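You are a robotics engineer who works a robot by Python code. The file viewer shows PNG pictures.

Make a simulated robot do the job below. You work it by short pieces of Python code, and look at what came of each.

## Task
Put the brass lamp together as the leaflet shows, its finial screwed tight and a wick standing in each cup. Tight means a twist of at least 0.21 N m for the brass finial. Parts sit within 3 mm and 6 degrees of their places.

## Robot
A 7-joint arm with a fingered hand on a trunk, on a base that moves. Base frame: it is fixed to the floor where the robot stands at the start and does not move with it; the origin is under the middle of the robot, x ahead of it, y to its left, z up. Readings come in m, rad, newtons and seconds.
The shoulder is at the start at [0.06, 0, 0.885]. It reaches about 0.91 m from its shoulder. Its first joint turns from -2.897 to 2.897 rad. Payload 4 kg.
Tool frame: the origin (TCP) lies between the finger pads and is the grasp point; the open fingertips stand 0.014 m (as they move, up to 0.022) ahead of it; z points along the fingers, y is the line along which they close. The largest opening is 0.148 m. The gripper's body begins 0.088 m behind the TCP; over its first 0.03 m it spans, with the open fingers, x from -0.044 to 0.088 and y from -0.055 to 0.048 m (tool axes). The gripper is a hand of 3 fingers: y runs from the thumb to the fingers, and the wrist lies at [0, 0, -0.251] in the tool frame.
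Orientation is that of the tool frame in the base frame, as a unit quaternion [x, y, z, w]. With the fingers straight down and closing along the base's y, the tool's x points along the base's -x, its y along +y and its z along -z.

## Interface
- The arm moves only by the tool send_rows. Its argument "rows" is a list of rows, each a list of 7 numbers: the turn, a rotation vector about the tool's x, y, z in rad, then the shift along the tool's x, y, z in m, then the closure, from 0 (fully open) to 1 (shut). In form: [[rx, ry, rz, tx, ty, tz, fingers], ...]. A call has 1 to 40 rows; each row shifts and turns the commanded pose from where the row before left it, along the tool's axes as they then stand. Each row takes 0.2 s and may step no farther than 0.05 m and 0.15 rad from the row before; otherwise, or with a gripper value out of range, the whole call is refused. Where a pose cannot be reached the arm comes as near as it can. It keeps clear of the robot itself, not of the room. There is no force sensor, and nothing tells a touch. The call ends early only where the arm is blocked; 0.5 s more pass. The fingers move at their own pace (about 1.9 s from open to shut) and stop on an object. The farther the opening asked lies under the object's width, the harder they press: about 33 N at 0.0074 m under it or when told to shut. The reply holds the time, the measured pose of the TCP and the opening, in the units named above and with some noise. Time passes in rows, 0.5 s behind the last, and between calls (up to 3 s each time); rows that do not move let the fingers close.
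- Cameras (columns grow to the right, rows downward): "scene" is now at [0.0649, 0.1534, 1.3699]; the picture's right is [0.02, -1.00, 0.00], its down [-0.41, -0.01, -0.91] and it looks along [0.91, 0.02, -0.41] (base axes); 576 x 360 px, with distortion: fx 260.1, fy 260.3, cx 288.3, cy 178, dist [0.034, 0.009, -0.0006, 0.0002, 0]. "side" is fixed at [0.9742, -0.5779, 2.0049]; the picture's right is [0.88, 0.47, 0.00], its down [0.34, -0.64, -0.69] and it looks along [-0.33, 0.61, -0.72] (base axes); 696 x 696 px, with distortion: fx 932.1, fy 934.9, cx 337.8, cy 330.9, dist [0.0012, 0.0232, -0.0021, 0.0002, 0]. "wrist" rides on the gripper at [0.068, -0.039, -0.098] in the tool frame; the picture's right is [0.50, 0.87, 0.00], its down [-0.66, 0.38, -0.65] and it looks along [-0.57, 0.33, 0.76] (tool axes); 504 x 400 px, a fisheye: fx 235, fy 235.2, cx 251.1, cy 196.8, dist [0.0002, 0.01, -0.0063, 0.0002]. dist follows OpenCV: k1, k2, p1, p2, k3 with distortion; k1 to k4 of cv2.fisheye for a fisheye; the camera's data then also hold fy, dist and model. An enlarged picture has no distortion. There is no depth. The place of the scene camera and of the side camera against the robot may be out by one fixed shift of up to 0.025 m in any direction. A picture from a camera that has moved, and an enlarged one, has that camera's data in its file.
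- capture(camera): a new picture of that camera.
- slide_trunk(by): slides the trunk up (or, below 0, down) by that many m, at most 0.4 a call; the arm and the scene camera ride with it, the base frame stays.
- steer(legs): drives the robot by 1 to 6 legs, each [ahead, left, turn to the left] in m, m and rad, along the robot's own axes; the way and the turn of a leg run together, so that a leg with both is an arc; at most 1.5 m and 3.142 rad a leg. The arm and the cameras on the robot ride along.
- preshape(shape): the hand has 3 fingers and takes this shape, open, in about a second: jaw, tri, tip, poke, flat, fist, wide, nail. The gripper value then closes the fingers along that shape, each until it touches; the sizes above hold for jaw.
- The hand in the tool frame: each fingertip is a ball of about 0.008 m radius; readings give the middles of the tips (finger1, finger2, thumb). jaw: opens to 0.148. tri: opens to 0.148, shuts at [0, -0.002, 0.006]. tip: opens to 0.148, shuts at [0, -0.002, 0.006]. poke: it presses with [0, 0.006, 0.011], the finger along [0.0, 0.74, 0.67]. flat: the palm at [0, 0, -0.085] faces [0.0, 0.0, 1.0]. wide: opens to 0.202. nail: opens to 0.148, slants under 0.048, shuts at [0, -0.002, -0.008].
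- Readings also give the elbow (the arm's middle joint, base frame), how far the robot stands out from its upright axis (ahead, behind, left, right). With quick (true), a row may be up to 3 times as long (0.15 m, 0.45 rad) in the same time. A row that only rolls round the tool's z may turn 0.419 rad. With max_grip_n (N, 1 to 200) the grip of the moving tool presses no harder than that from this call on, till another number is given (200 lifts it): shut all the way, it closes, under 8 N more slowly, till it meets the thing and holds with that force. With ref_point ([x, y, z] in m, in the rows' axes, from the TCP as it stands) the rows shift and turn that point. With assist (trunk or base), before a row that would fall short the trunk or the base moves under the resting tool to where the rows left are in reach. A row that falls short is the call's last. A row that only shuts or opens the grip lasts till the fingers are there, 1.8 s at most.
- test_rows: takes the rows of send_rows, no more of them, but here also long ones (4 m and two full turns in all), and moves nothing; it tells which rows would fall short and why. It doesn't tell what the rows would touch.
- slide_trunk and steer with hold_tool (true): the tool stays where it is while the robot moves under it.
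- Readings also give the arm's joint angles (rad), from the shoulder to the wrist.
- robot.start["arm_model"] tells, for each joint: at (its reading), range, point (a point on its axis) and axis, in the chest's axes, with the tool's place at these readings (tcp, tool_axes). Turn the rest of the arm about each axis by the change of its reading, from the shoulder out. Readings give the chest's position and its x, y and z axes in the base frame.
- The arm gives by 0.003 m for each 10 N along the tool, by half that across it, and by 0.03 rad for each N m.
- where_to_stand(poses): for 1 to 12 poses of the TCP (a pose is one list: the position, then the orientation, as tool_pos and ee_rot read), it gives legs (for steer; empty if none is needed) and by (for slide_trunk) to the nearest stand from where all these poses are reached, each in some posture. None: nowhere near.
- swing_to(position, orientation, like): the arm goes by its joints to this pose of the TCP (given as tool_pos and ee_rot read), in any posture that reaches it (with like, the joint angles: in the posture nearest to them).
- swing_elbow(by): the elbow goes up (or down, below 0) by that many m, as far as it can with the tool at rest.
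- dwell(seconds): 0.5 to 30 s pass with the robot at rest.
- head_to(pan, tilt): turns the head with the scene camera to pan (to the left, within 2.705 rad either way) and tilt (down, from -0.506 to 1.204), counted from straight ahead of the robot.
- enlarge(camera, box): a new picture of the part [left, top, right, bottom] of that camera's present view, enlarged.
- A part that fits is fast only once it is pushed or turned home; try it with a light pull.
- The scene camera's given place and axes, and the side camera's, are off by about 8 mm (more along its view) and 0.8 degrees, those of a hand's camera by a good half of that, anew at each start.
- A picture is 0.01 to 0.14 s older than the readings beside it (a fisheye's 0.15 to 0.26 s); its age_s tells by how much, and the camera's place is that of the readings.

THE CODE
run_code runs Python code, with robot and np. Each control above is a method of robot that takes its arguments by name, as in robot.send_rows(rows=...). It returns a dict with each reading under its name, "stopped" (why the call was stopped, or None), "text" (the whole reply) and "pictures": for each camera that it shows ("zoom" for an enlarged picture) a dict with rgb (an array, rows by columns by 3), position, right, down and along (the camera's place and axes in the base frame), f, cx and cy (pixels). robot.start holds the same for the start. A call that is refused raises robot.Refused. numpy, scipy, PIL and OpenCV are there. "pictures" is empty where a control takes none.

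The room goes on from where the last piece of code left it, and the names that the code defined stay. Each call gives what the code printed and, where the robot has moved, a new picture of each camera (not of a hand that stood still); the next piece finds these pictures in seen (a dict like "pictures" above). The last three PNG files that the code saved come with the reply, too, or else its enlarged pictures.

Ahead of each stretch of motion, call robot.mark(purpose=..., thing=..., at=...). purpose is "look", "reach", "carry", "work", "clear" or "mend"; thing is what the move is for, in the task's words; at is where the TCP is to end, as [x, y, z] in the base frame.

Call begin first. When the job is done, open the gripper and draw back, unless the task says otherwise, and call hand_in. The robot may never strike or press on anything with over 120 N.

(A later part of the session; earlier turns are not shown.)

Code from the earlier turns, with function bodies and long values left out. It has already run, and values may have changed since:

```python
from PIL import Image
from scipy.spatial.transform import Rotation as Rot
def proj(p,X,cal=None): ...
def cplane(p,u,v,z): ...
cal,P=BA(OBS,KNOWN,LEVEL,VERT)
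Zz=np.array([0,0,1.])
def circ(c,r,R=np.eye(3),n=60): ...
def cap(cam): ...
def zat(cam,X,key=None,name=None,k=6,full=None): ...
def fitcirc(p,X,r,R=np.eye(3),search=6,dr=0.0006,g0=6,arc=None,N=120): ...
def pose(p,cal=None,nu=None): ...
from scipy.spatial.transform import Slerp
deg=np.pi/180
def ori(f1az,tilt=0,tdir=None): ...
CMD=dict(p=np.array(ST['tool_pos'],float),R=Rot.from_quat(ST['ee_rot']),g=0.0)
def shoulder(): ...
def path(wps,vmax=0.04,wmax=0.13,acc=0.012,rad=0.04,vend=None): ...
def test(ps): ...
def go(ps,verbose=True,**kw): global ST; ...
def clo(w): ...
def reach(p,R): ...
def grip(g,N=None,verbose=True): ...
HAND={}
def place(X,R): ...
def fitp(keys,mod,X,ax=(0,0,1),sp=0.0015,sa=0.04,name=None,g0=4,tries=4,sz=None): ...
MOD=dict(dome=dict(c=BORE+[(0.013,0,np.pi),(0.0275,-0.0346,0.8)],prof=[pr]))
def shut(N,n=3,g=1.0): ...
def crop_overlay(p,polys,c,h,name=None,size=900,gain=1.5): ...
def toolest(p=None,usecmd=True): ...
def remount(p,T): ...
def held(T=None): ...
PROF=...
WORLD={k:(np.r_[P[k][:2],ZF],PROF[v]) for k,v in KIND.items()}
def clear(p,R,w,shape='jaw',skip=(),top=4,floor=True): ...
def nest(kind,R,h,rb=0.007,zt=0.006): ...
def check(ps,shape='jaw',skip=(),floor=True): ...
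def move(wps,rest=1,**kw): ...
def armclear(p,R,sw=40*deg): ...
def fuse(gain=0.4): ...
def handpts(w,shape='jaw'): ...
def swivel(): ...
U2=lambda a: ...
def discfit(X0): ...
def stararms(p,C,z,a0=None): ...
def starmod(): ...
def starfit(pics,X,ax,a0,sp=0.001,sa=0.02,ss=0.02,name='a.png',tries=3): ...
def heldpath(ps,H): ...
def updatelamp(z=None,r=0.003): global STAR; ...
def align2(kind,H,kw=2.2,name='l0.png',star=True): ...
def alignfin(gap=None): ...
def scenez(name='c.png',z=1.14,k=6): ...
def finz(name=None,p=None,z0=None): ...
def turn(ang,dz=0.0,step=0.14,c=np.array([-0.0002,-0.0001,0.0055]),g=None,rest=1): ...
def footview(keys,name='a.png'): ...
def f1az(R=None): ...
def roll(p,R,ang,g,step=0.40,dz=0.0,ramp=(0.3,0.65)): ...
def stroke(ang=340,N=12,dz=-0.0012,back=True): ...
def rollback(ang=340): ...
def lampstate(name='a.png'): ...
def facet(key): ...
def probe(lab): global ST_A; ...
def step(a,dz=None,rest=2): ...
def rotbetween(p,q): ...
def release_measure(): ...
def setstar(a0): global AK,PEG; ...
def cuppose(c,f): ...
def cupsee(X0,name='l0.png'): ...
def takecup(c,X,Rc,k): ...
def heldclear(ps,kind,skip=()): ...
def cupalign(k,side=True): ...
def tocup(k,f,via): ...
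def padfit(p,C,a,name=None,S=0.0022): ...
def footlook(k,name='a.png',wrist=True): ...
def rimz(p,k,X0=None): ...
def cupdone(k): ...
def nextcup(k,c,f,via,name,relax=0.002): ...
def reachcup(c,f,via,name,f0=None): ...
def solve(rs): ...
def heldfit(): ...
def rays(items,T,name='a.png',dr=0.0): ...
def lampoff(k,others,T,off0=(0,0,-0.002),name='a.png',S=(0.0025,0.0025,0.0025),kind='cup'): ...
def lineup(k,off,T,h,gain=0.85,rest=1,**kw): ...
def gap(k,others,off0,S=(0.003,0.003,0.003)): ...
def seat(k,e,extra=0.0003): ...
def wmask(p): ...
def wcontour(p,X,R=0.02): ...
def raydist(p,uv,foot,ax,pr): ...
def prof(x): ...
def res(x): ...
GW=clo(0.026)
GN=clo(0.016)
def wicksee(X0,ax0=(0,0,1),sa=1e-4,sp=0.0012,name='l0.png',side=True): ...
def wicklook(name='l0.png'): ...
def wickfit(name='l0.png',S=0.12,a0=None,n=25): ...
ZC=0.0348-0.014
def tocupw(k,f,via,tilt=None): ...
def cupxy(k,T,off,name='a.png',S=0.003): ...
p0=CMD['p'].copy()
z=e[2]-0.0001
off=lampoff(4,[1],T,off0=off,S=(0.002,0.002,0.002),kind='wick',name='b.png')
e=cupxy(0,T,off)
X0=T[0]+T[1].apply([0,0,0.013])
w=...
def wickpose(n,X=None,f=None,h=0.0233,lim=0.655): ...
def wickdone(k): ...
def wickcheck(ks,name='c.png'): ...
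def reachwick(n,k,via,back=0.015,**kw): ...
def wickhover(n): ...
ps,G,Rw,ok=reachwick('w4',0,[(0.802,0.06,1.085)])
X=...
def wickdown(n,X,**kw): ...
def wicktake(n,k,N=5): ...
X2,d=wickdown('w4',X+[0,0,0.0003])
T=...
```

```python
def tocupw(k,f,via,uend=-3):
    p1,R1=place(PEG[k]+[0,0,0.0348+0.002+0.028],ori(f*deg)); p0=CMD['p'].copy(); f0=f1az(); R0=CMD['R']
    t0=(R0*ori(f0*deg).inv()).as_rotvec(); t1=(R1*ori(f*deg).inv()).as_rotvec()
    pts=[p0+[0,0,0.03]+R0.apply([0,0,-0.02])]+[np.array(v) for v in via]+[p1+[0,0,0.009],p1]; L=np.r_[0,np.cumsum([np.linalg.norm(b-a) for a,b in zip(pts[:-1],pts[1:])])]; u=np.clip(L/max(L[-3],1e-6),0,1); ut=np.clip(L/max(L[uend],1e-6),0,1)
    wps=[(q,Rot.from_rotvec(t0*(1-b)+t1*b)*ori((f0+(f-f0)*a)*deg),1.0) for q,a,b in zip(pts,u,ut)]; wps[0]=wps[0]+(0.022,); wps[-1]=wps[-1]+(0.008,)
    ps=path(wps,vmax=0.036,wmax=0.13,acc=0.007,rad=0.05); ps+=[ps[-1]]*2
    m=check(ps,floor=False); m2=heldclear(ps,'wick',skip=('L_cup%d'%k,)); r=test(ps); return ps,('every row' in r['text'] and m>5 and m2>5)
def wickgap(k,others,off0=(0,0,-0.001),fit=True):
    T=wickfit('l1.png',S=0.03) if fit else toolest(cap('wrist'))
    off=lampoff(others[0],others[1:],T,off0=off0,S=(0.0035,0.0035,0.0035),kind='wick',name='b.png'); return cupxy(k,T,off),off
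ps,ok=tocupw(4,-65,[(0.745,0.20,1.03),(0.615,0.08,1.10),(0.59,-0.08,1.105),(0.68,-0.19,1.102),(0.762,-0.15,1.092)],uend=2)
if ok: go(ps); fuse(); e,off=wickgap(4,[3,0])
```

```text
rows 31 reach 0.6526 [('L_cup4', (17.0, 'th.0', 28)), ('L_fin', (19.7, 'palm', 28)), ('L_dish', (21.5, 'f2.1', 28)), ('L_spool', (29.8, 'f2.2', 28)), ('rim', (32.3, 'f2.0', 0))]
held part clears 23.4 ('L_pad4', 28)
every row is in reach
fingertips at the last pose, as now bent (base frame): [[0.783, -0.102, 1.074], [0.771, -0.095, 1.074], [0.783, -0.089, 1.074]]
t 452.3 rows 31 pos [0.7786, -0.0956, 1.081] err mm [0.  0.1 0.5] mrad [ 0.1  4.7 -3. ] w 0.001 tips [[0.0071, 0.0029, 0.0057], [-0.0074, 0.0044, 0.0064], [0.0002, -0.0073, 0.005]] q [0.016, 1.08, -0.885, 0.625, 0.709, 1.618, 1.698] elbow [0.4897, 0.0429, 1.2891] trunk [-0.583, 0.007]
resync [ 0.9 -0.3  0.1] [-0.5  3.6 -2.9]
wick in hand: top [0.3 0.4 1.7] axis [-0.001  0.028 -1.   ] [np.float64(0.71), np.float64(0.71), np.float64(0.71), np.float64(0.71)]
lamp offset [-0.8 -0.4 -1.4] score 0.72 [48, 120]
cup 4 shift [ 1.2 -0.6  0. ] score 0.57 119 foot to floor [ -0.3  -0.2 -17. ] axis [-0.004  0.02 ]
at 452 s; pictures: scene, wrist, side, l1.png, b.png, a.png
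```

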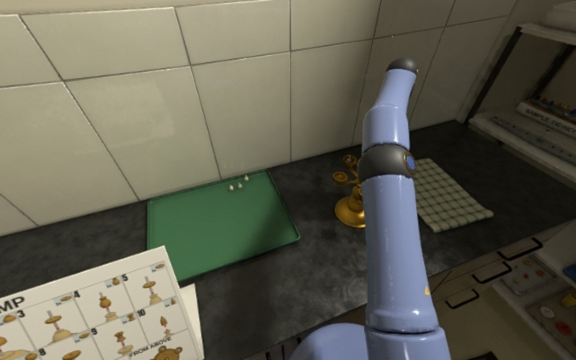

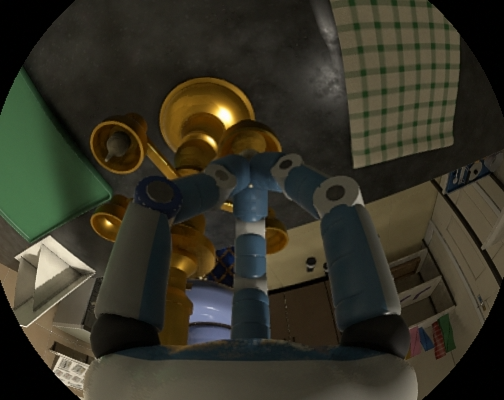

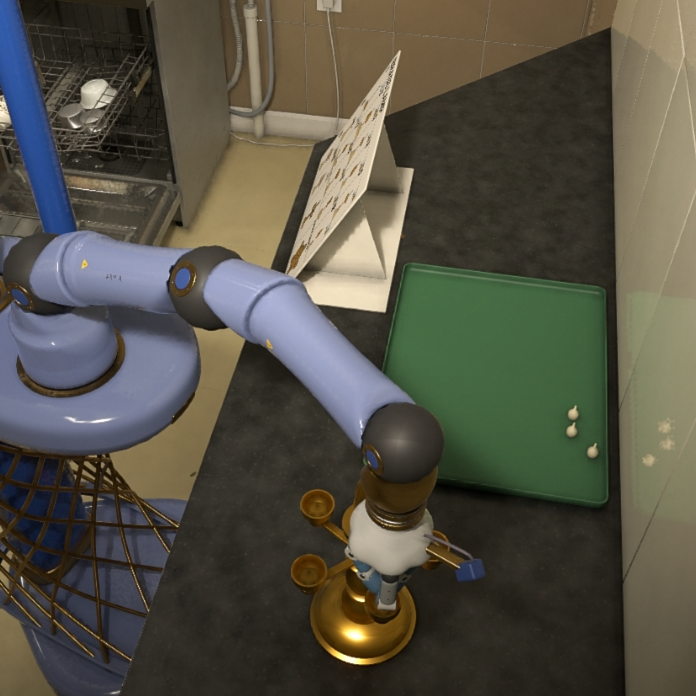

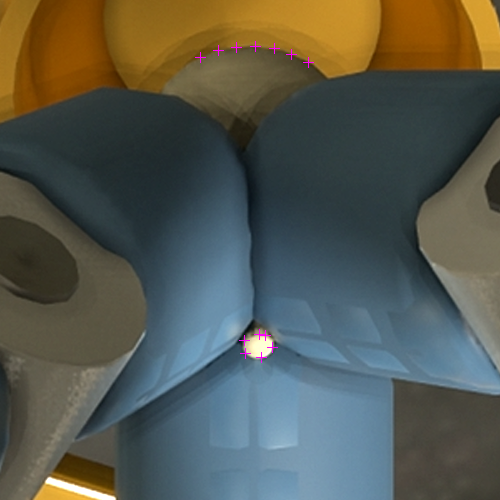

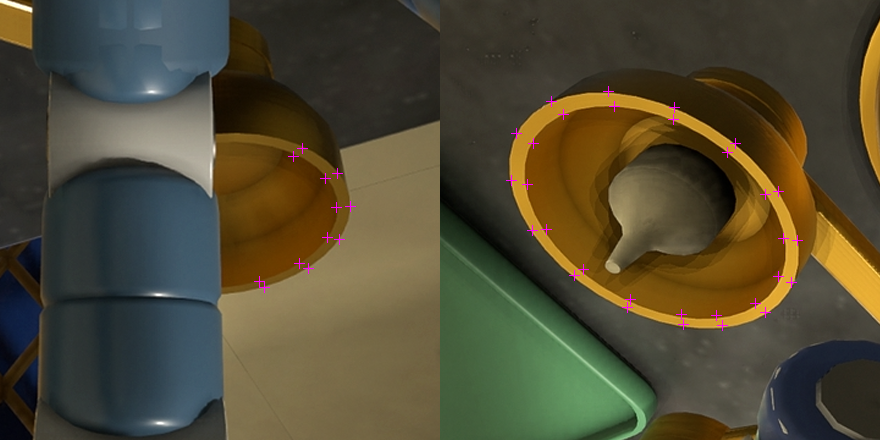

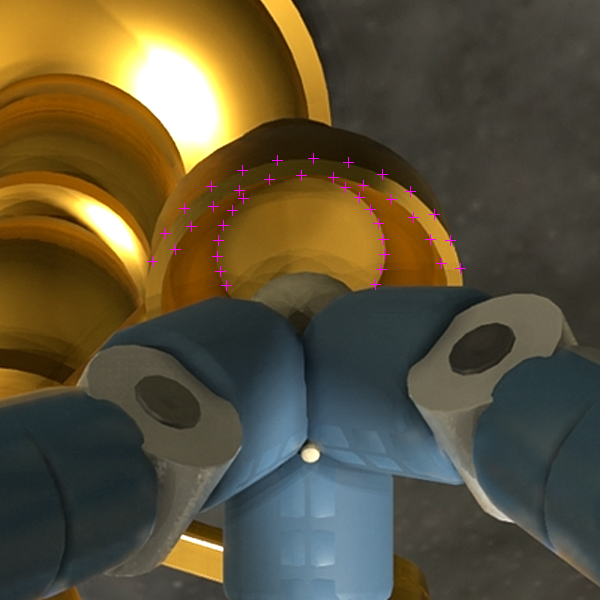

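```python
def wickset(k,others,e,off):
    move([(CMD['p']+[e[0]*0.8,e[1]*0.8,e[2]+0.003],CMD['R'],1.0)],vmax=0.005,acc=0.003,rest=1); HAND['h']=HAND['h']+[0,0,0.0002]
    e,off=wickgap(k,others,off,fit=False)
    if np.linalg.norm(e[:2])>0.0025 or not -0.006<e[2]<0.001: print('CHECK'); return False,e,off
    p0=CMD['p'].copy(); d=np.r_[e[:2]*0.6,0]; z=min(e[2]-0.0001,0)
    go([(p0+d+[0,0,z*u],CMD['R'],1.0) for u in (0.45,0.85,1,1)]); e,off=wickgap(k,others,off,fit=False)
    T=toolest(); X0=T[0]+T[1].apply([0,0,0.013]); w=remount(zat('wrist',X0,'vw',k=5),T); im=crop_overlay(w,[],proj(w,X0),150,'l1.png',size=500,gain=1.8)
    if not(e[2]>-0.0011 and np.linalg.norm(e[:2])<0.0016): print('CHECK'); return False,e,off
    robot.mark(purpose="clear", thing="wick (step 12)", at=[float(a) for a in CMD['p']+[0,0,0.025]]); grip(clo(0.010))
    w=remount(zat('wrist',X0,'vw',k=5),T); Image.fromarray(np.hstack([im,crop_overlay(w,[],proj(w,X0),150,size=500,gain=1.8)])).save('l1.png'); return True,e,off
ok,e,off=wickset(4,[3,0],e,off)
for n in ('w1','w2','w3'):
    G,R=wickpose(n); print(G.round(4),clear(G,R,0.016,top=5),clear(G,R,0.026,top=5),clear(G,R,0.0,top=4),armclear(G,R,30*deg))
    for h in (0.021,0.022,0.023): print(h,[np.round(v,4) for v in nest('wick',R,h,rb=0.0075)])
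```

```text
t 453.5 rows 5 pos [0.7799, -0.0953, 1.0662] err mm [ 1.3  0.7 -0.3] mrad [ 0.2  4.  -2.4] w 0.0008 tips [[0.0071, 0.0029, 0.0057], [-0.0074, 0.0044, 0.0064], [-0.0002, -0.007, 0.0055]] q [-0.002, 1.08, -0.881, 0.682, 0.705, 1.573, 1.679] elbow [0.4862, 0.0501, 1.2882] trunk [-0.583, 0.007]
lamp offset [ 0.   0.8 -0.7] score 0.73 [52, 120]
cup 4 shift [ 1.2 -0.6  0. ] score 0.45 59 foot to floor [ 0.2  1.1 -2.3] axis [-0.003  0.02 ]
t 454.4 rows 4 pos [0.7799, -0.0947, 1.064] err mm [ 1.1  0.7 -0.2] mrad [ 0.2  4.  -2.4] w 0.0009 tips [[0.0071, 0.0029, 0.0057], [-0.0074, 0.0044, 0.0064], [-0.0002, -0.007, 0.0055]] q [-0.005, 1.082, -0.881, 0.684, 0.705, 1.569, 1.681] elbow [0.4904, 0.0481, 1.2859] trunk [-0.583, 0.007]
lamp offset [-0.8  0.3 -1.4] score 0.75 [51, 120]
cup 4 shift [ 1.2 -0.6  0. ] score 0.43 50 foot to floor [-0.3 -0.1 -0.8] axis [-0.004  0.02 ]
t 455.6 rows 1 pos [0.7798, -0.0949, 1.0641] err mm [ 1.   0.5 -0.1] mrad [ 0.2  4.  -2.4] w 0.0097 tips [[0.0105, 0.0057, 0.0059], [-0.0109, 0.0064, 0.0065], [-0.0004, -0.0127, 0.0063]] q [-0.005, 1.082, -0.881, 0.684, 0.705, 1.569, 1.681] elbow [0.4904, 0.0481, 1.2859] trunk [-0.583, 0.007]
w1 azimuth 26.2 tilt 27.0
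[0.8686 0.414  0.8923] [('w2', 2.5, 'f2.0'), ('w1', 3.5, 'th.0'), ('floor', 11.5, 'f2.0'), ('rim', 28.9, 'f1.0'), ('wall', 30.8, 'f1.1')] [('w2', 1.5, 'f2.0'), ('w1', 6.7, 'th.0'), ('floor', 10.4, 'f2.0'), ('rim', 26.5, 'f1.0'), ('wall', 27.4, 'f1.1')] [('w1', -2.1, 'f1.0'), ('w2', 3.3, 'f2.1'), ('floor', 13.4, 'f2.0'), ('rim', 32.6, 'f1.0')] 167
0.021 [array([-0.001 , -0.0005,  0.021 ]), np.float64(0.0112), array([0.0261, 0.0185, 0.0185]), array([-20.4307,  48.1838,  48.1839]), array([ 6.5688, 38.5854, 38.5854])]
0.022 [array([-0.0006, -0.0003,  0.022 ]), np.float64(0.0105), array([0.0268, 0.0196, 0.0196]), array([-20.4307,  38.2411,  38.2411]), array([ 6.5688, 27.867 , 27.867 ])]
0.023 [array([-0.0003, -0.0001,  0.023 ]), np.float64(0.0101), array([0.0276, 0.0207, 0.0207]), array([-20.4307,  37.6341,  37.6341]), array([ 6.5688, 27.867 , 27.867 ])]
w2 azimuth 23.7 tilt 25.5
[0.8772 0.3807 0.8924] [('w2', 3.6, 'f2.0'), ('w1', 10.2, 'th.0'), ('floor', 11.8, 'f2.0'), ('w3', 27.4, 'f2.0'), ('rim', 29.9, 'f1.0')] [('w2', 6.8, 'f2.0'), ('w1', 8.0, 'th.0'), ('floor', 10.7, 'f2.0'), ('w3', 26.8, 'f2.0'), ('rim', 27.3, 'f1.0')] [('w2', -2.0, 'f2.0'), ('w1', 13.2, 'th.0'), ('floor', 13.5, 'f2.0'), ('w3', 29.3, 'f2.0')] 185
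0.021 [array([-0.001 , -0.0004,  0.021 ]), np.float64(0.011), array([0.0257, 0.0186, 0.0186]), array([-18.9308,  48.0317,  48.0318]), array([ 6.5688, 38.5854, 38.5854])]
0.022 [array([-0.0006, -0.0003,  0.022 ]), np.float64(0.0104), array([0.0265, 0.0198, 0.0198]), array([-18.9308,  37.9877,  37.9877]), array([ 6.5688, 27.867 , 27.867 ])]
0.023 [array([-0.0003, -0.0001,  0.023 ]), np.float64(0.01), array([0.0273, 0.0209, 0.0209]), array([-18.9308,  37.4144,  37.4144]), array([ 6.5688, 27.867 , 27.867 ])]
w3 azimuth 20.9 tilt 33.0
[0.9169 0.3573 0.892 ] [('w2', -4.1, 'th.1'), ('w3', 2.9, 'f2.0'), ('wall', 3.2, 'f1.1'), ('floor', 10.8, 'f2.0'), ('rim', 12.3, 'f1.0')] [('w2', -8.1, 'th.1'), ('wall', -0.0, 'f1.1'), ('w3', 6.0, 'f2.0'), ('floor', 9.5, 'f2.0'), ('rim', 14.9, 'f1.0')] [('w3', -2.4, 'f1.0'), ('w2', 0.9, 'th.1'), ('wall', 8.3, 'f1.1'), ('rim', 10.1, 'f1.0')] 202
0.021 [array([-0.0012, -0.0005,  0.021 ]), np.float64(0.0118), array([0.0274, 0.0178, 0.0178]), array([-26.4307,  48.0881,  48.0881]), array([ 6.5688, 38.5854, 38.5854])]
0.022 [array([-0.0007, -0.0003,  0.022 ]), np.float64(0.0111), array([0.0281, 0.019 , 0.019 ]), array([-26.4307,  46.9945,  46.9944]), array([ 6.5688, 38.5854, 38.5854])]
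0.023 [array([-0.0003, -0.0001,  0.023 ]), np.float64(0.0105), array([0.0287, 0.0201, 0.0201]), array([-26.4307,  37.8772,  37.8771]), array([ 6.5688, 27.867 , 27.867 ])]
at 456 s; pictures: scene, wrist, side, b.png, a.png, l1.png
```

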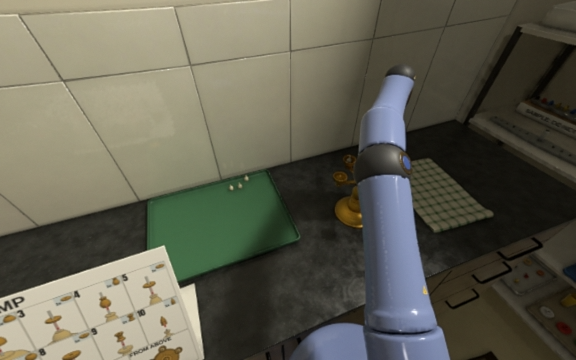

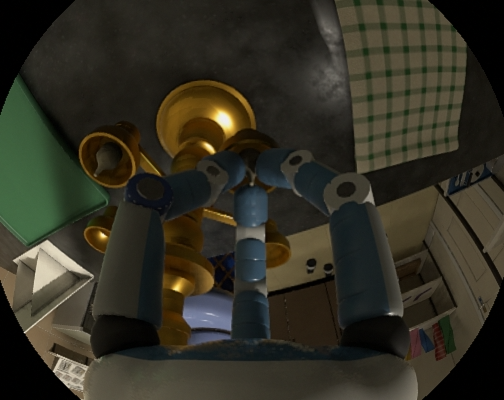

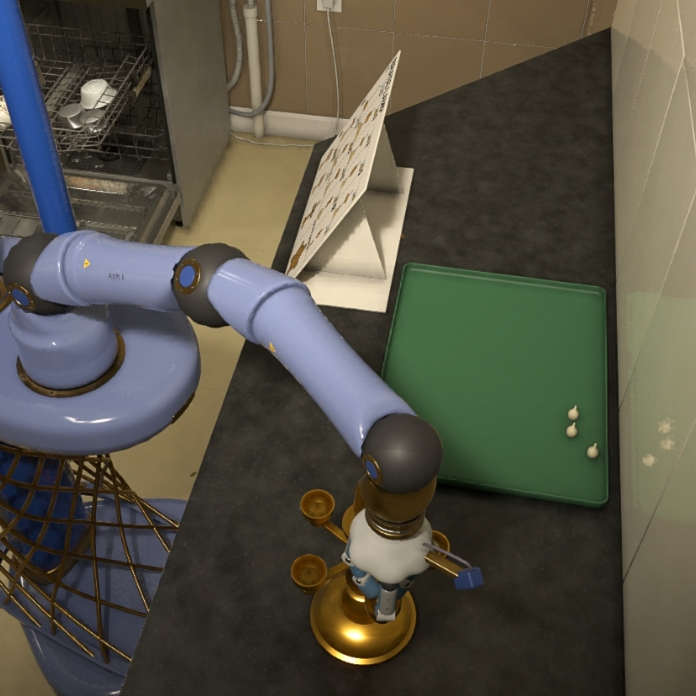

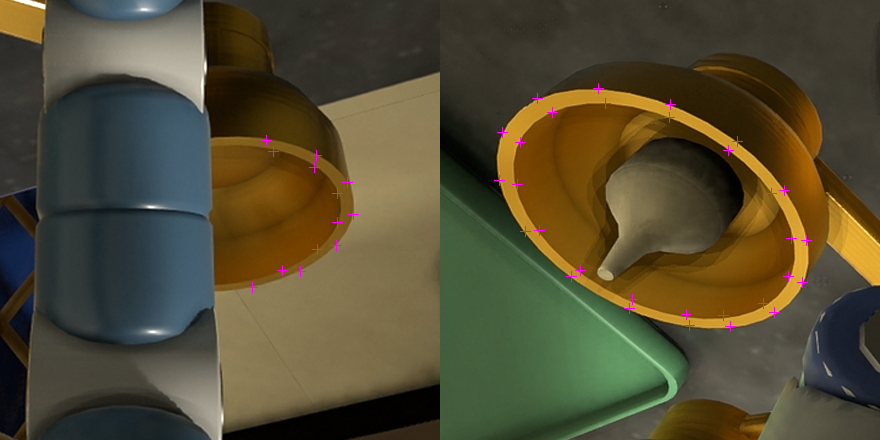

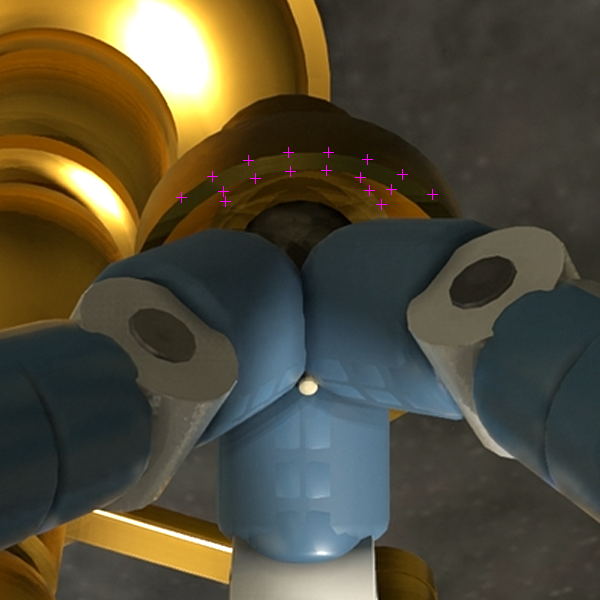

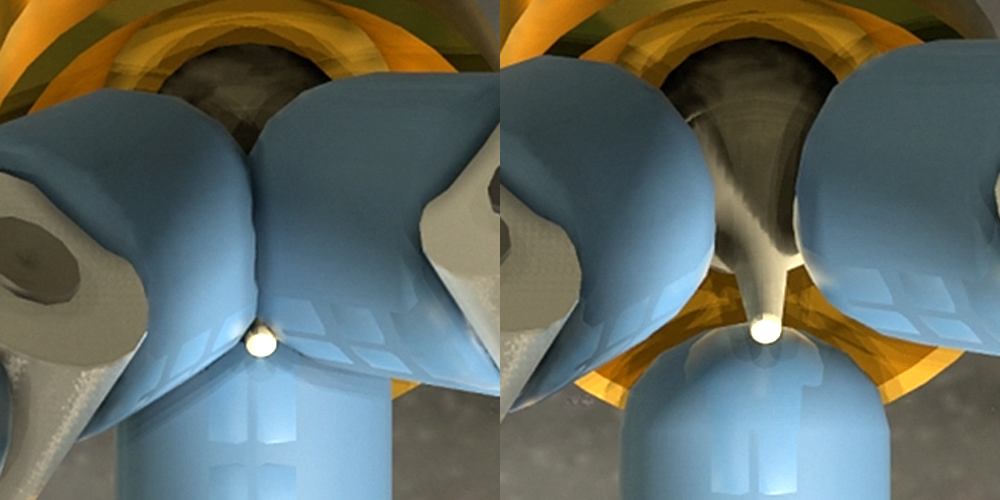

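```python
def onestep(ps,frac=0.2):
    g0,g1=CMD['g'],ps[-1][2]; return [(p,R,g1 if abs(g-g0)>frac*abs(g1-g0) else g0) for p,R,g in ps]
def wickdown(n,X,w=0.016,**kw):
    G,R=wickpose(n,X,**kw); ps=onestep(path([(G,R,clo(w))],vmax=0.006,acc=0.004),0.05); go(ps+[ps[-1]]*2); X2,_=wicksee(X,sp=0.0008)
    d=(X2-[0,0,0.028-kw.get('h',0.0233)])-(CMD['p']+[0,0,-0.0005]+CMD['R'].apply([0,0,0.006])); print('grip point off by mm',(d*1e3).round(1)); return X2,d
ps,G,Rw,ok=reachwick('w2',4,[(0.762,-0.15,1.097),(0.68,-0.19,1.105),(0.595,-0.08,1.11),(0.63,0.08,1.10),(0.77,0.28,1.02)],h=0.022,lim=0.657,back=0.018); ps=onestep(ps,0.5)
if ok:
    robot.mark(purpose="reach", thing="wick (step 12)", at=list(map(float,G))); go(ps); X=wickhover('w2'); wickcheck([0,4])
```

```text
w2 azimuth 23.7 tilt 25.0
rows 29 reach 0.6512 [('w2', (13.8, 'f1.0', 26)), ('L_wick4', (14.7, 'th.0', 0)), ('w1', (19.3, 'th.0', 26)), ('L_fin', (25.0, 'palm', 0)), ('L_cup4', (25.5, 'th.0', 0))]
[('w2', 2.9, 'f2.0'), ('w1', 9.5, 'th.0'), ('floor', 10.6, 'f2.0'), ('w3', 27.1, 'f2.0'), ('rim', 29.0, 'f1.0')]
every row is in reach
fingertips at the last pose, as now bent (base frame): [[0.89, 0.387, 0.891], [0.879, 0.369, 0.883], [0.87, 0.389, 0.883]]
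t 462.0 rows 31 pos [0.8707, 0.3788, 0.9069] err mm [ 0.4  1.1 -0.6] mrad [ 2.7 -0.8 -0.4] w 0.0263 tips [[0.0179, 0.0102, 0.0059], [-0.0176, 0.0113, 0.0062], [-0.0003, -0.0208, 0.0055]] q [-0.569, 1.309, -0.522, 0.656, 0.63, 0.831, 0.831] elbow [0.4703, 0.2416, 1.2033] trunk [-0.583, 0.007]
resync [0.7 0.6 0.4] [ 2.8 -0.4 -1. ]
fit [0.8792 0.3817 0.8917] [-0.006  0.012  1.   ] [0.678, 0.671, 0.67]
seen - map [-0.4 -0.1 -0. ]
fit [ 0.8    -0.0057  1.0624] [-0.001 -0.013  1.   ] [0.833, 0.832]
wick 0 off the cup centre, mm [0.2 0.5 0. ] lean [-0.001 -0.013]
fit [ 0.7806 -0.0973  1.0643] [-0.    -0.013  1.   ] [0.805, 0.804]
wick 4 off the cup centre, mm [ 0.9 -0.3 -0. ] lean [-0.    -0.013]
at 462 s; pictures: scene, wrist, side, l0.png, t.png, c.png
```

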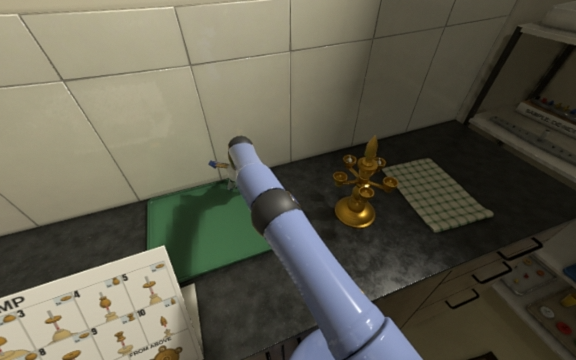

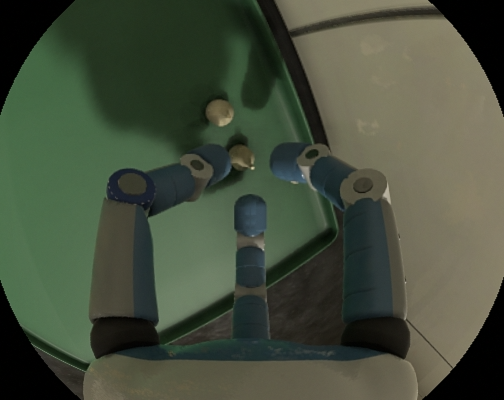

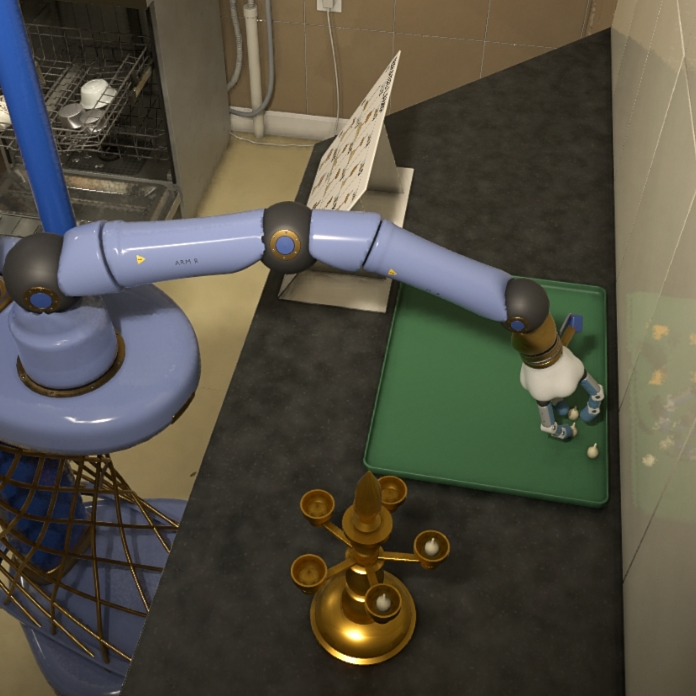

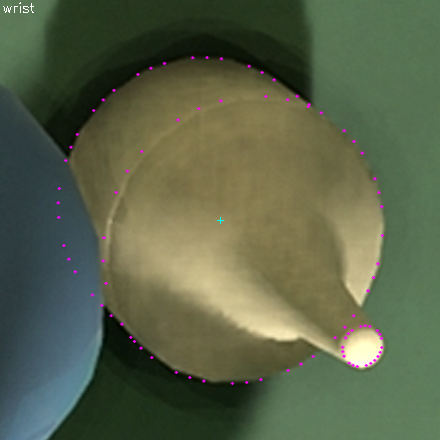

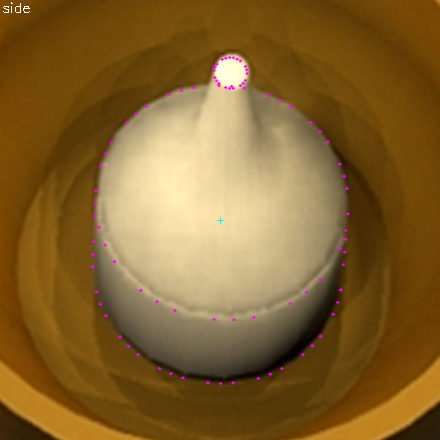

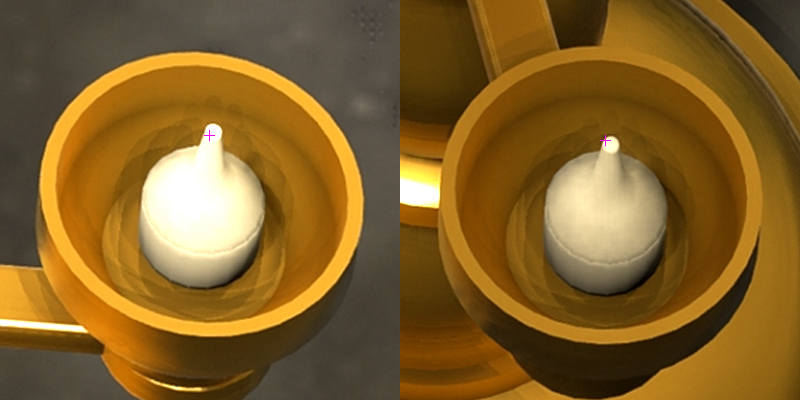

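```python
X2,d=wickdown('w2',X-[0,0,0.0003],w=0.018,h=0.022,lim=0.657)
T=(CMD['p']+[0,0,-0.0005],CMD['R']); w=remount(zat('wrist',P['w1']-[0,0,0.014],'vw',k=5),T); X1,_=fitp([w],MOD['wick'],P['w1']+X2-P['w2'],sa=1e-4,sp=0.002,tries=3,name='l1.png'); print('w1',((X1-P['w1'])*1e3).round(1),'w2',((X2-P['w2'])*1e3).round(1))
o,_=pose(w); solve([(P[n]-[0,0,0.012],o,(Y-[0,0,0.012]-o)/np.linalg.norm(Y-[0,0,0.012]-o)) for n,Y in (('w1',X1),('w2',X2))])
```

```text
w2 azimuth 23.6 tilt 25.0
t 463.3 rows 6 pos [0.8764, 0.3811, 0.8908] err mm [-0.4  0.4 -0. ] mrad [ 2.7 -0.8 -0.1] w 0.0189 tips [[0.0131, 0.0075, 0.0056], [-0.0134, 0.0072, 0.0051], [-0.0001, -0.017, 0.0057]] q [-0.541, 1.386, -0.525, 0.543, 0.623, 0.855, 0.866] elbow [0.4774, 0.2339, 1.1766] trunk [-0.583, 0.007]
fit [0.8801 0.3811 0.8903] [-0.  0.  1.] [0.598, 0.598, 0.598]
top in tool [2.  2.2 1.4] axis in tool [ 0.366  0.211 -0.906]
grip point off by mm [ 0.9 -0.6 -0.6]
fit [0.8712 0.4153 0.8909] [-0.003  0.011  1.   ] [0.76, 0.745, 0.739]
w1 [ 0.1  0.1 -0.8] w2 [ 0.5 -0.7 -1.4]
lamp offset mm [-0.2  0.5  0.8] res [ 0.1  0.   0.  -0.1 -0.  -0. ]
at 463 s; pictures: scene, wrist, side, l0.png, l1.png
```

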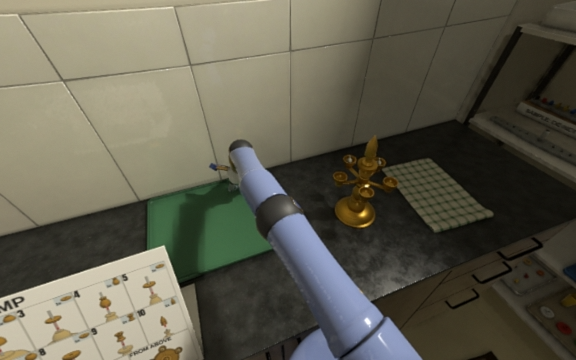

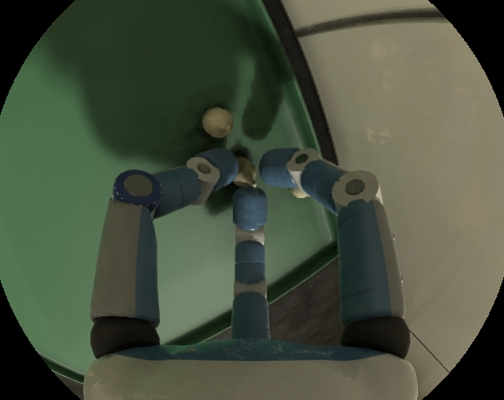

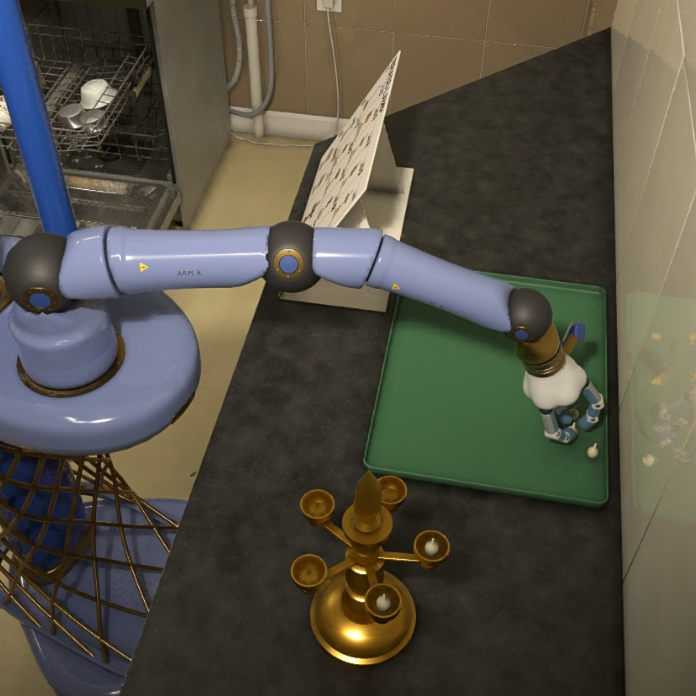

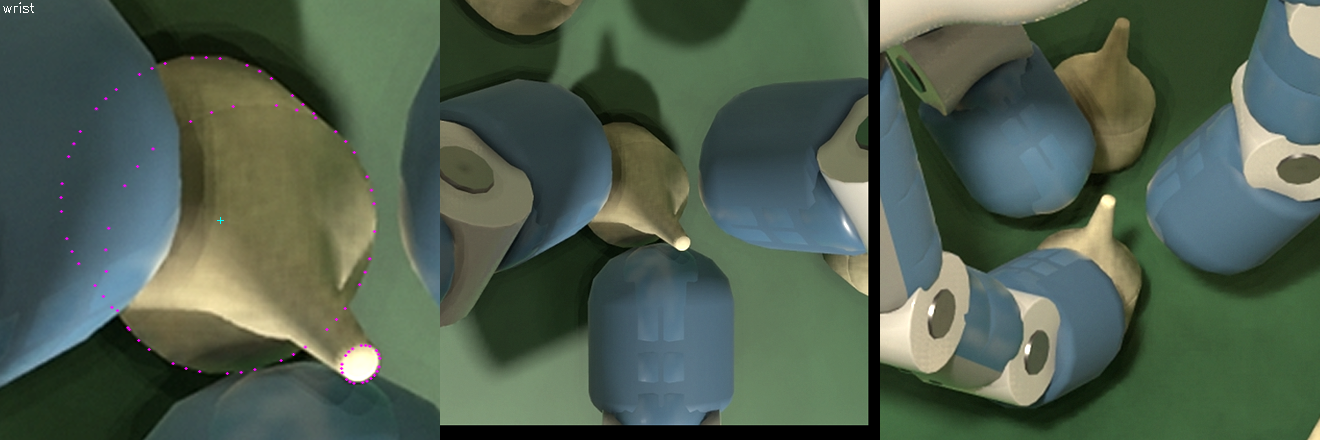

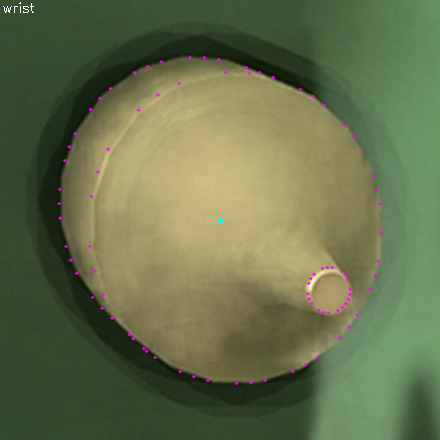

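```python
shut(5,n=2); w,s,T=wicklook()
```

```text
t 464.6 rows 2 pos [0.8776, 0.3806, 0.8908] err mm [ 0.8 -0.1 -0. ] mrad [ 2.7 -0.8 -0.1] w 0.006 tips [[0.0064, 0.0037, 0.005], [-0.0069, 0.004, 0.0051], [0.0004, -0.0101, 0.0043]] q [-0.541, 1.384, -0.525, 0.545, 0.623, 0.855, 0.866] elbow [0.4764, 0.2355, 1.1788] trunk [-0.583, 0.007]
at 465 s; pictures: scene, wrist, side, l0.png
```

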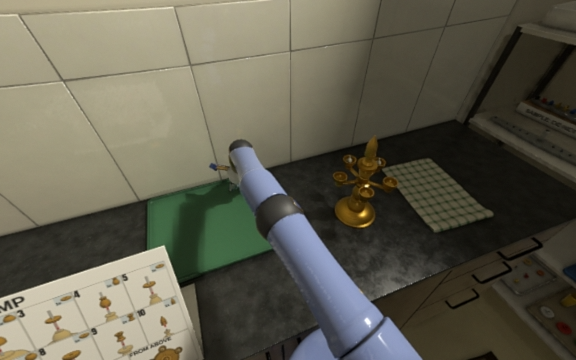

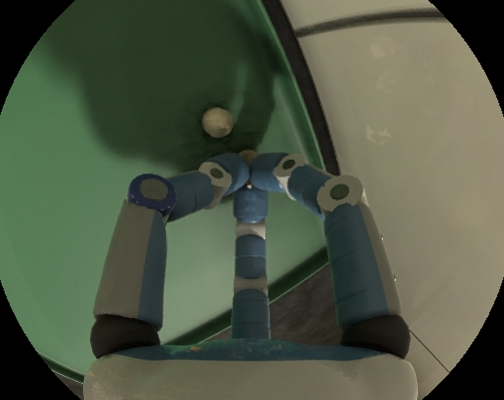

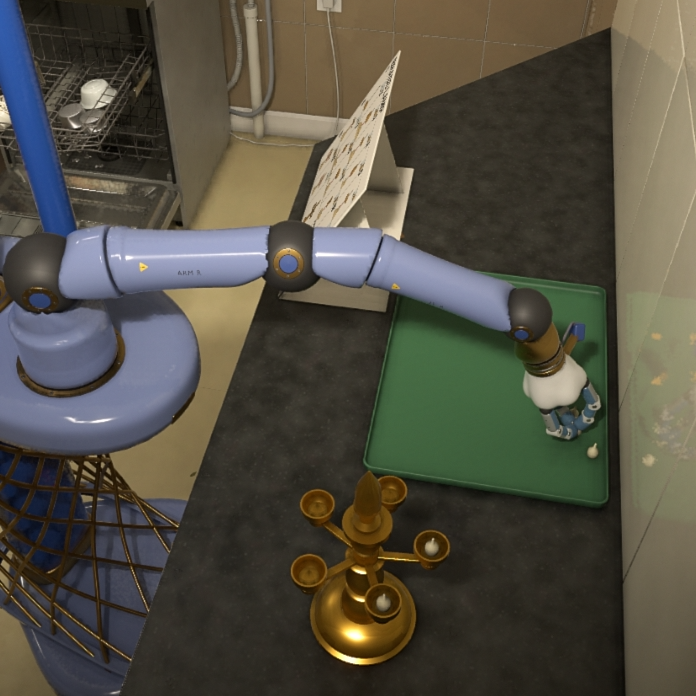

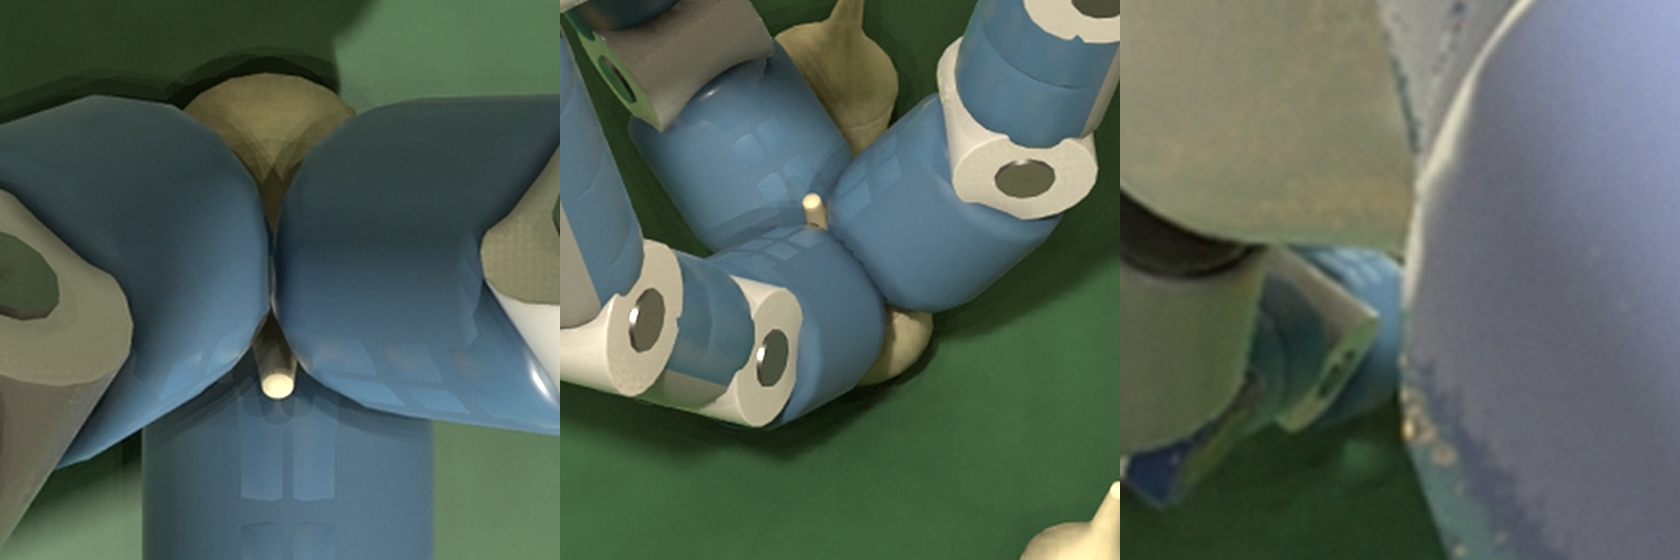

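```python
PEG[0]=PEG[0]+[-0.001,0.0005,0]
def wicklift(n,k):
    del WORLD[n]; robot.mark(purpose="carry", thing="wick (step 12)", at=[float(a) for a in PEG[k]+[0,0,0.05]])
    move([(CMD['p']+[0,0,0.012]+CMD['R'].apply([0,0,-0.008]),CMD['R'],1.0)],vmax=0.007,acc=0.004,rest=1)
    HAND.update(h=np.array([0,0,0.001]),a=np.array([0.01,0.03,-1.])); wickfit('l0.png',S=0.06); return np.linalg.norm(HAND['a'][:2])<0.12 and HAND['h'][2]<0.003
if wicklift('w2',1):
    ps,ok=tocupw(1,-26,[(0.79,0.27,1.03),(0.728,0.11,1.097)])
    if ok: go(ps); fuse(); e,off=wickgap(1,[2,0,4])
```

```text
t 465.8 rows 5 pos [0.8735, 0.3786, 0.9111] err mm [-0.2 -0.7  1. ] mrad [ 2.7 -0.8 -0.1] w 0.0053 tips [[0.0064, 0.0037, 0.005], [-0.0069, 0.004, 0.0051], [-0.0007, -0.0091, 0.0055]] q [-0.557, 1.323, -0.522, 0.614, 0.62, 0.853, 0.846] elbow [0.4732, 0.2384, 1.2002] trunk [-0.583, 0.007]
wick in hand: top [-0.1 -0.3  1. ] axis [ 0.003  0.042 -0.999] [np.float64(0.67), np.float64(0.67), np.float64(0.67), np.float64(0.67)]
rows 20 reach 0.6504 [('L_cup1', (16.7, 'th.0', 17)), ('L_fin', (23.4, 'palm', 17)), ('w1', (25.5, 'th.0', 0)), ('L_dish', (28.9, 'f1.1', 17)), ('L_pad1', (38.4, 'th.0', 17))]
held part clears 23.4 ('L_pad1', 17)
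every row is in reach
fingertips at the last pose, as now bent (base frame): [[0.729, 0.037, 1.075], [0.715, 0.036, 1.075], [0.722, 0.05, 1.075]]
t 469.9 rows 20 pos [0.7221, 0.0402, 1.081] err mm [-0.4 -0.9  0.8] mrad [-2.3  0.1  4.2] w 0.0047 tips [[0.0064, 0.0037, 0.005], [-0.0061, 0.0034, 0.0052], [-0.0007, -0.0091, 0.0055]] q [-0.431, 0.752, -0.838, 1.283, 0.511, 1.314, 1.119] elbow [0.4158, 0.155, 1.3751] trunk [-0.583, 0.007]
resync [ 0.2 -2.1  0.8] [-2.7 -1.   3.2]
wick in hand: top [0.2 0.1 1.8] axis [ 0.012  0.035 -0.999] [np.float64(0.74), np.float64(0.74), np.float64(0.74), np.float64(0.74)]
lamp offset [ 0.4 -0.2 -1.6] score 0.81 [36, 120, 120]
cup 1 shift [-0.4  0.5  0. ] score 0.58 129 foot to floor [  0.1   2.1 -17. ] axis [0.008 0.009]
at 470 s; pictures: scene, wrist, side, l1.png, b.png, a.png
```

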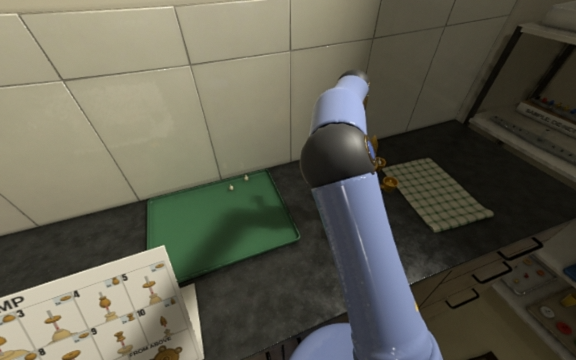

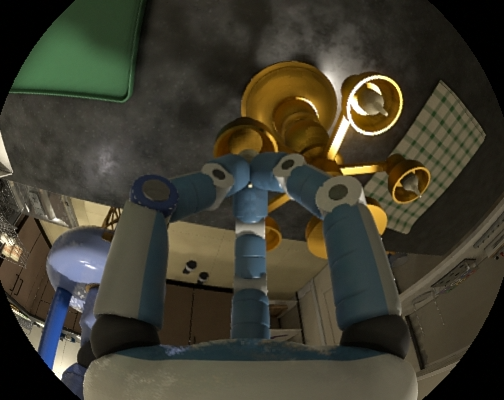

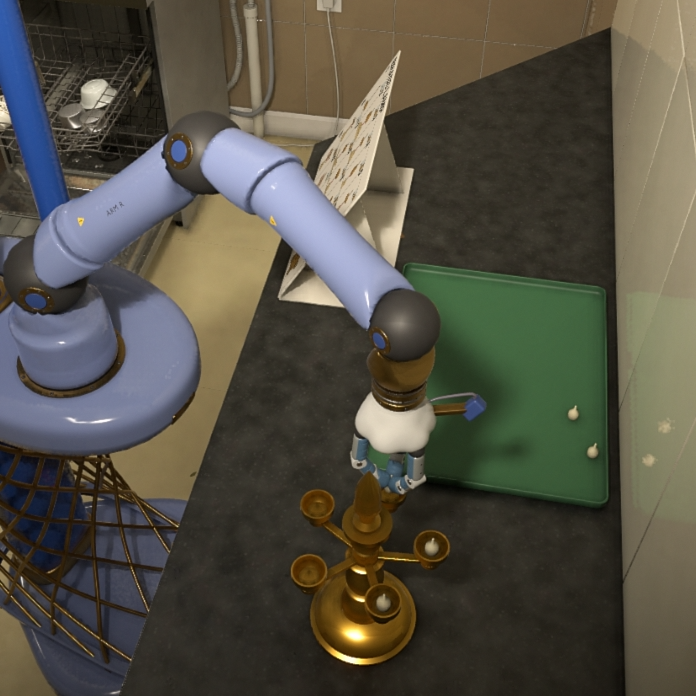

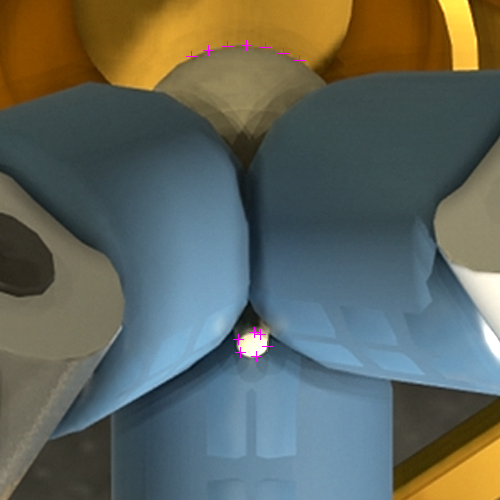

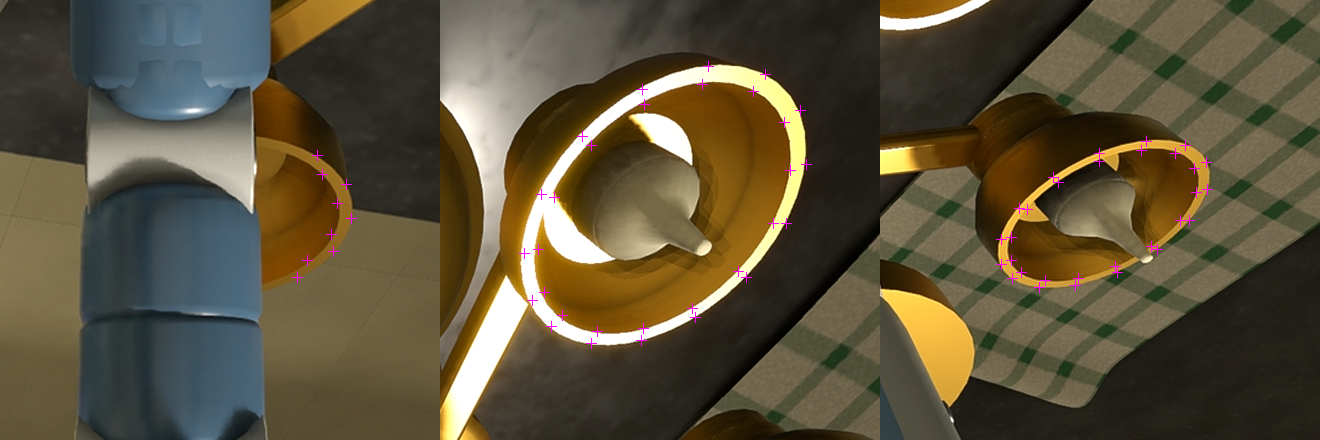

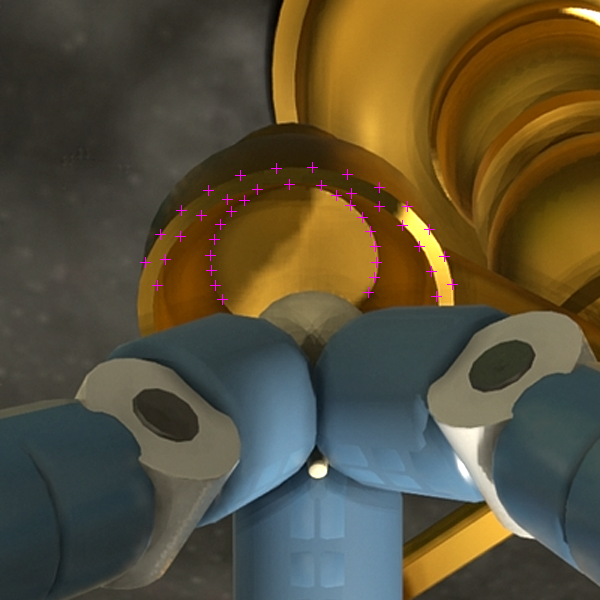

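```python
ok,e,off=wickset(1,[2,0,4],e,off)
```

```text
t 471.0 rows 5 pos [0.7225, 0.0435, 1.0654] err mm [-0.1  1.5 -1.1] mrad [-1.8  0.3  3.6] w 0.0047 tips [[0.0064, 0.0037, 0.005], [-0.0061, 0.0034, 0.0052], [-0.0007, -0.0091, 0.0055]] q [-0.436, 0.763, -0.829, 1.312, 0.518, 1.278, 1.114] elbow [0.4179, 0.1564, 1.3715] trunk [-0.583, 0.007]
lamp offset [ 1.   0.9 -2.6] score 0.79 [43, 120, 120]
cup 1 shift [-0.3  0.5  0. ] score 0.55 73 foot to floor [ 0.5  0.2 -3.3] axis [0.008 0.009]
t 471.9 rows 4 pos [0.7236, 0.0426, 1.062] err mm [ 0.6  0.5 -1.2] mrad [-1.8  0.3  3.6] w 0.0043 tips [[0.0064, 0.0037, 0.005], [-0.0061, 0.0034, 0.0052], [-0.0007, -0.0091, 0.0055]] q [-0.436, 0.766, -0.827, 1.316, 0.52, 1.271, 1.114] elbow [0.4168, 0.1603, 1.3702] trunk [-0.583, 0.007]
lamp offset [ 1.5 -0.3 -1.8] score 0.78 [41, 120, 120]
cup 1 shift [-0.4  0.5  0. ] score 0.59 52 foot to floor [ 0.3 -0.2  0.6] axis [0.008 0.009]
t 473.0 rows 1 pos [0.7236, 0.0426, 1.062] err mm [ 0.6  0.5 -1.2] mrad [-1.8  0.3  3.6] w 0.0103 tips [[0.0094, 0.0058, 0.0048], [-0.0097, 0.0057, 0.0055], [0.0003, -0.0122, 0.005]] q [-0.436, 0.766, -0.827, 1.316, 0.52, 1.271, 1.114] elbow [0.4168, 0.1603, 1.3702] trunk [-0.583, 0.007]
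at 473 s; pictures: scene, wrist, side, b.png, a.png, l1.png
```

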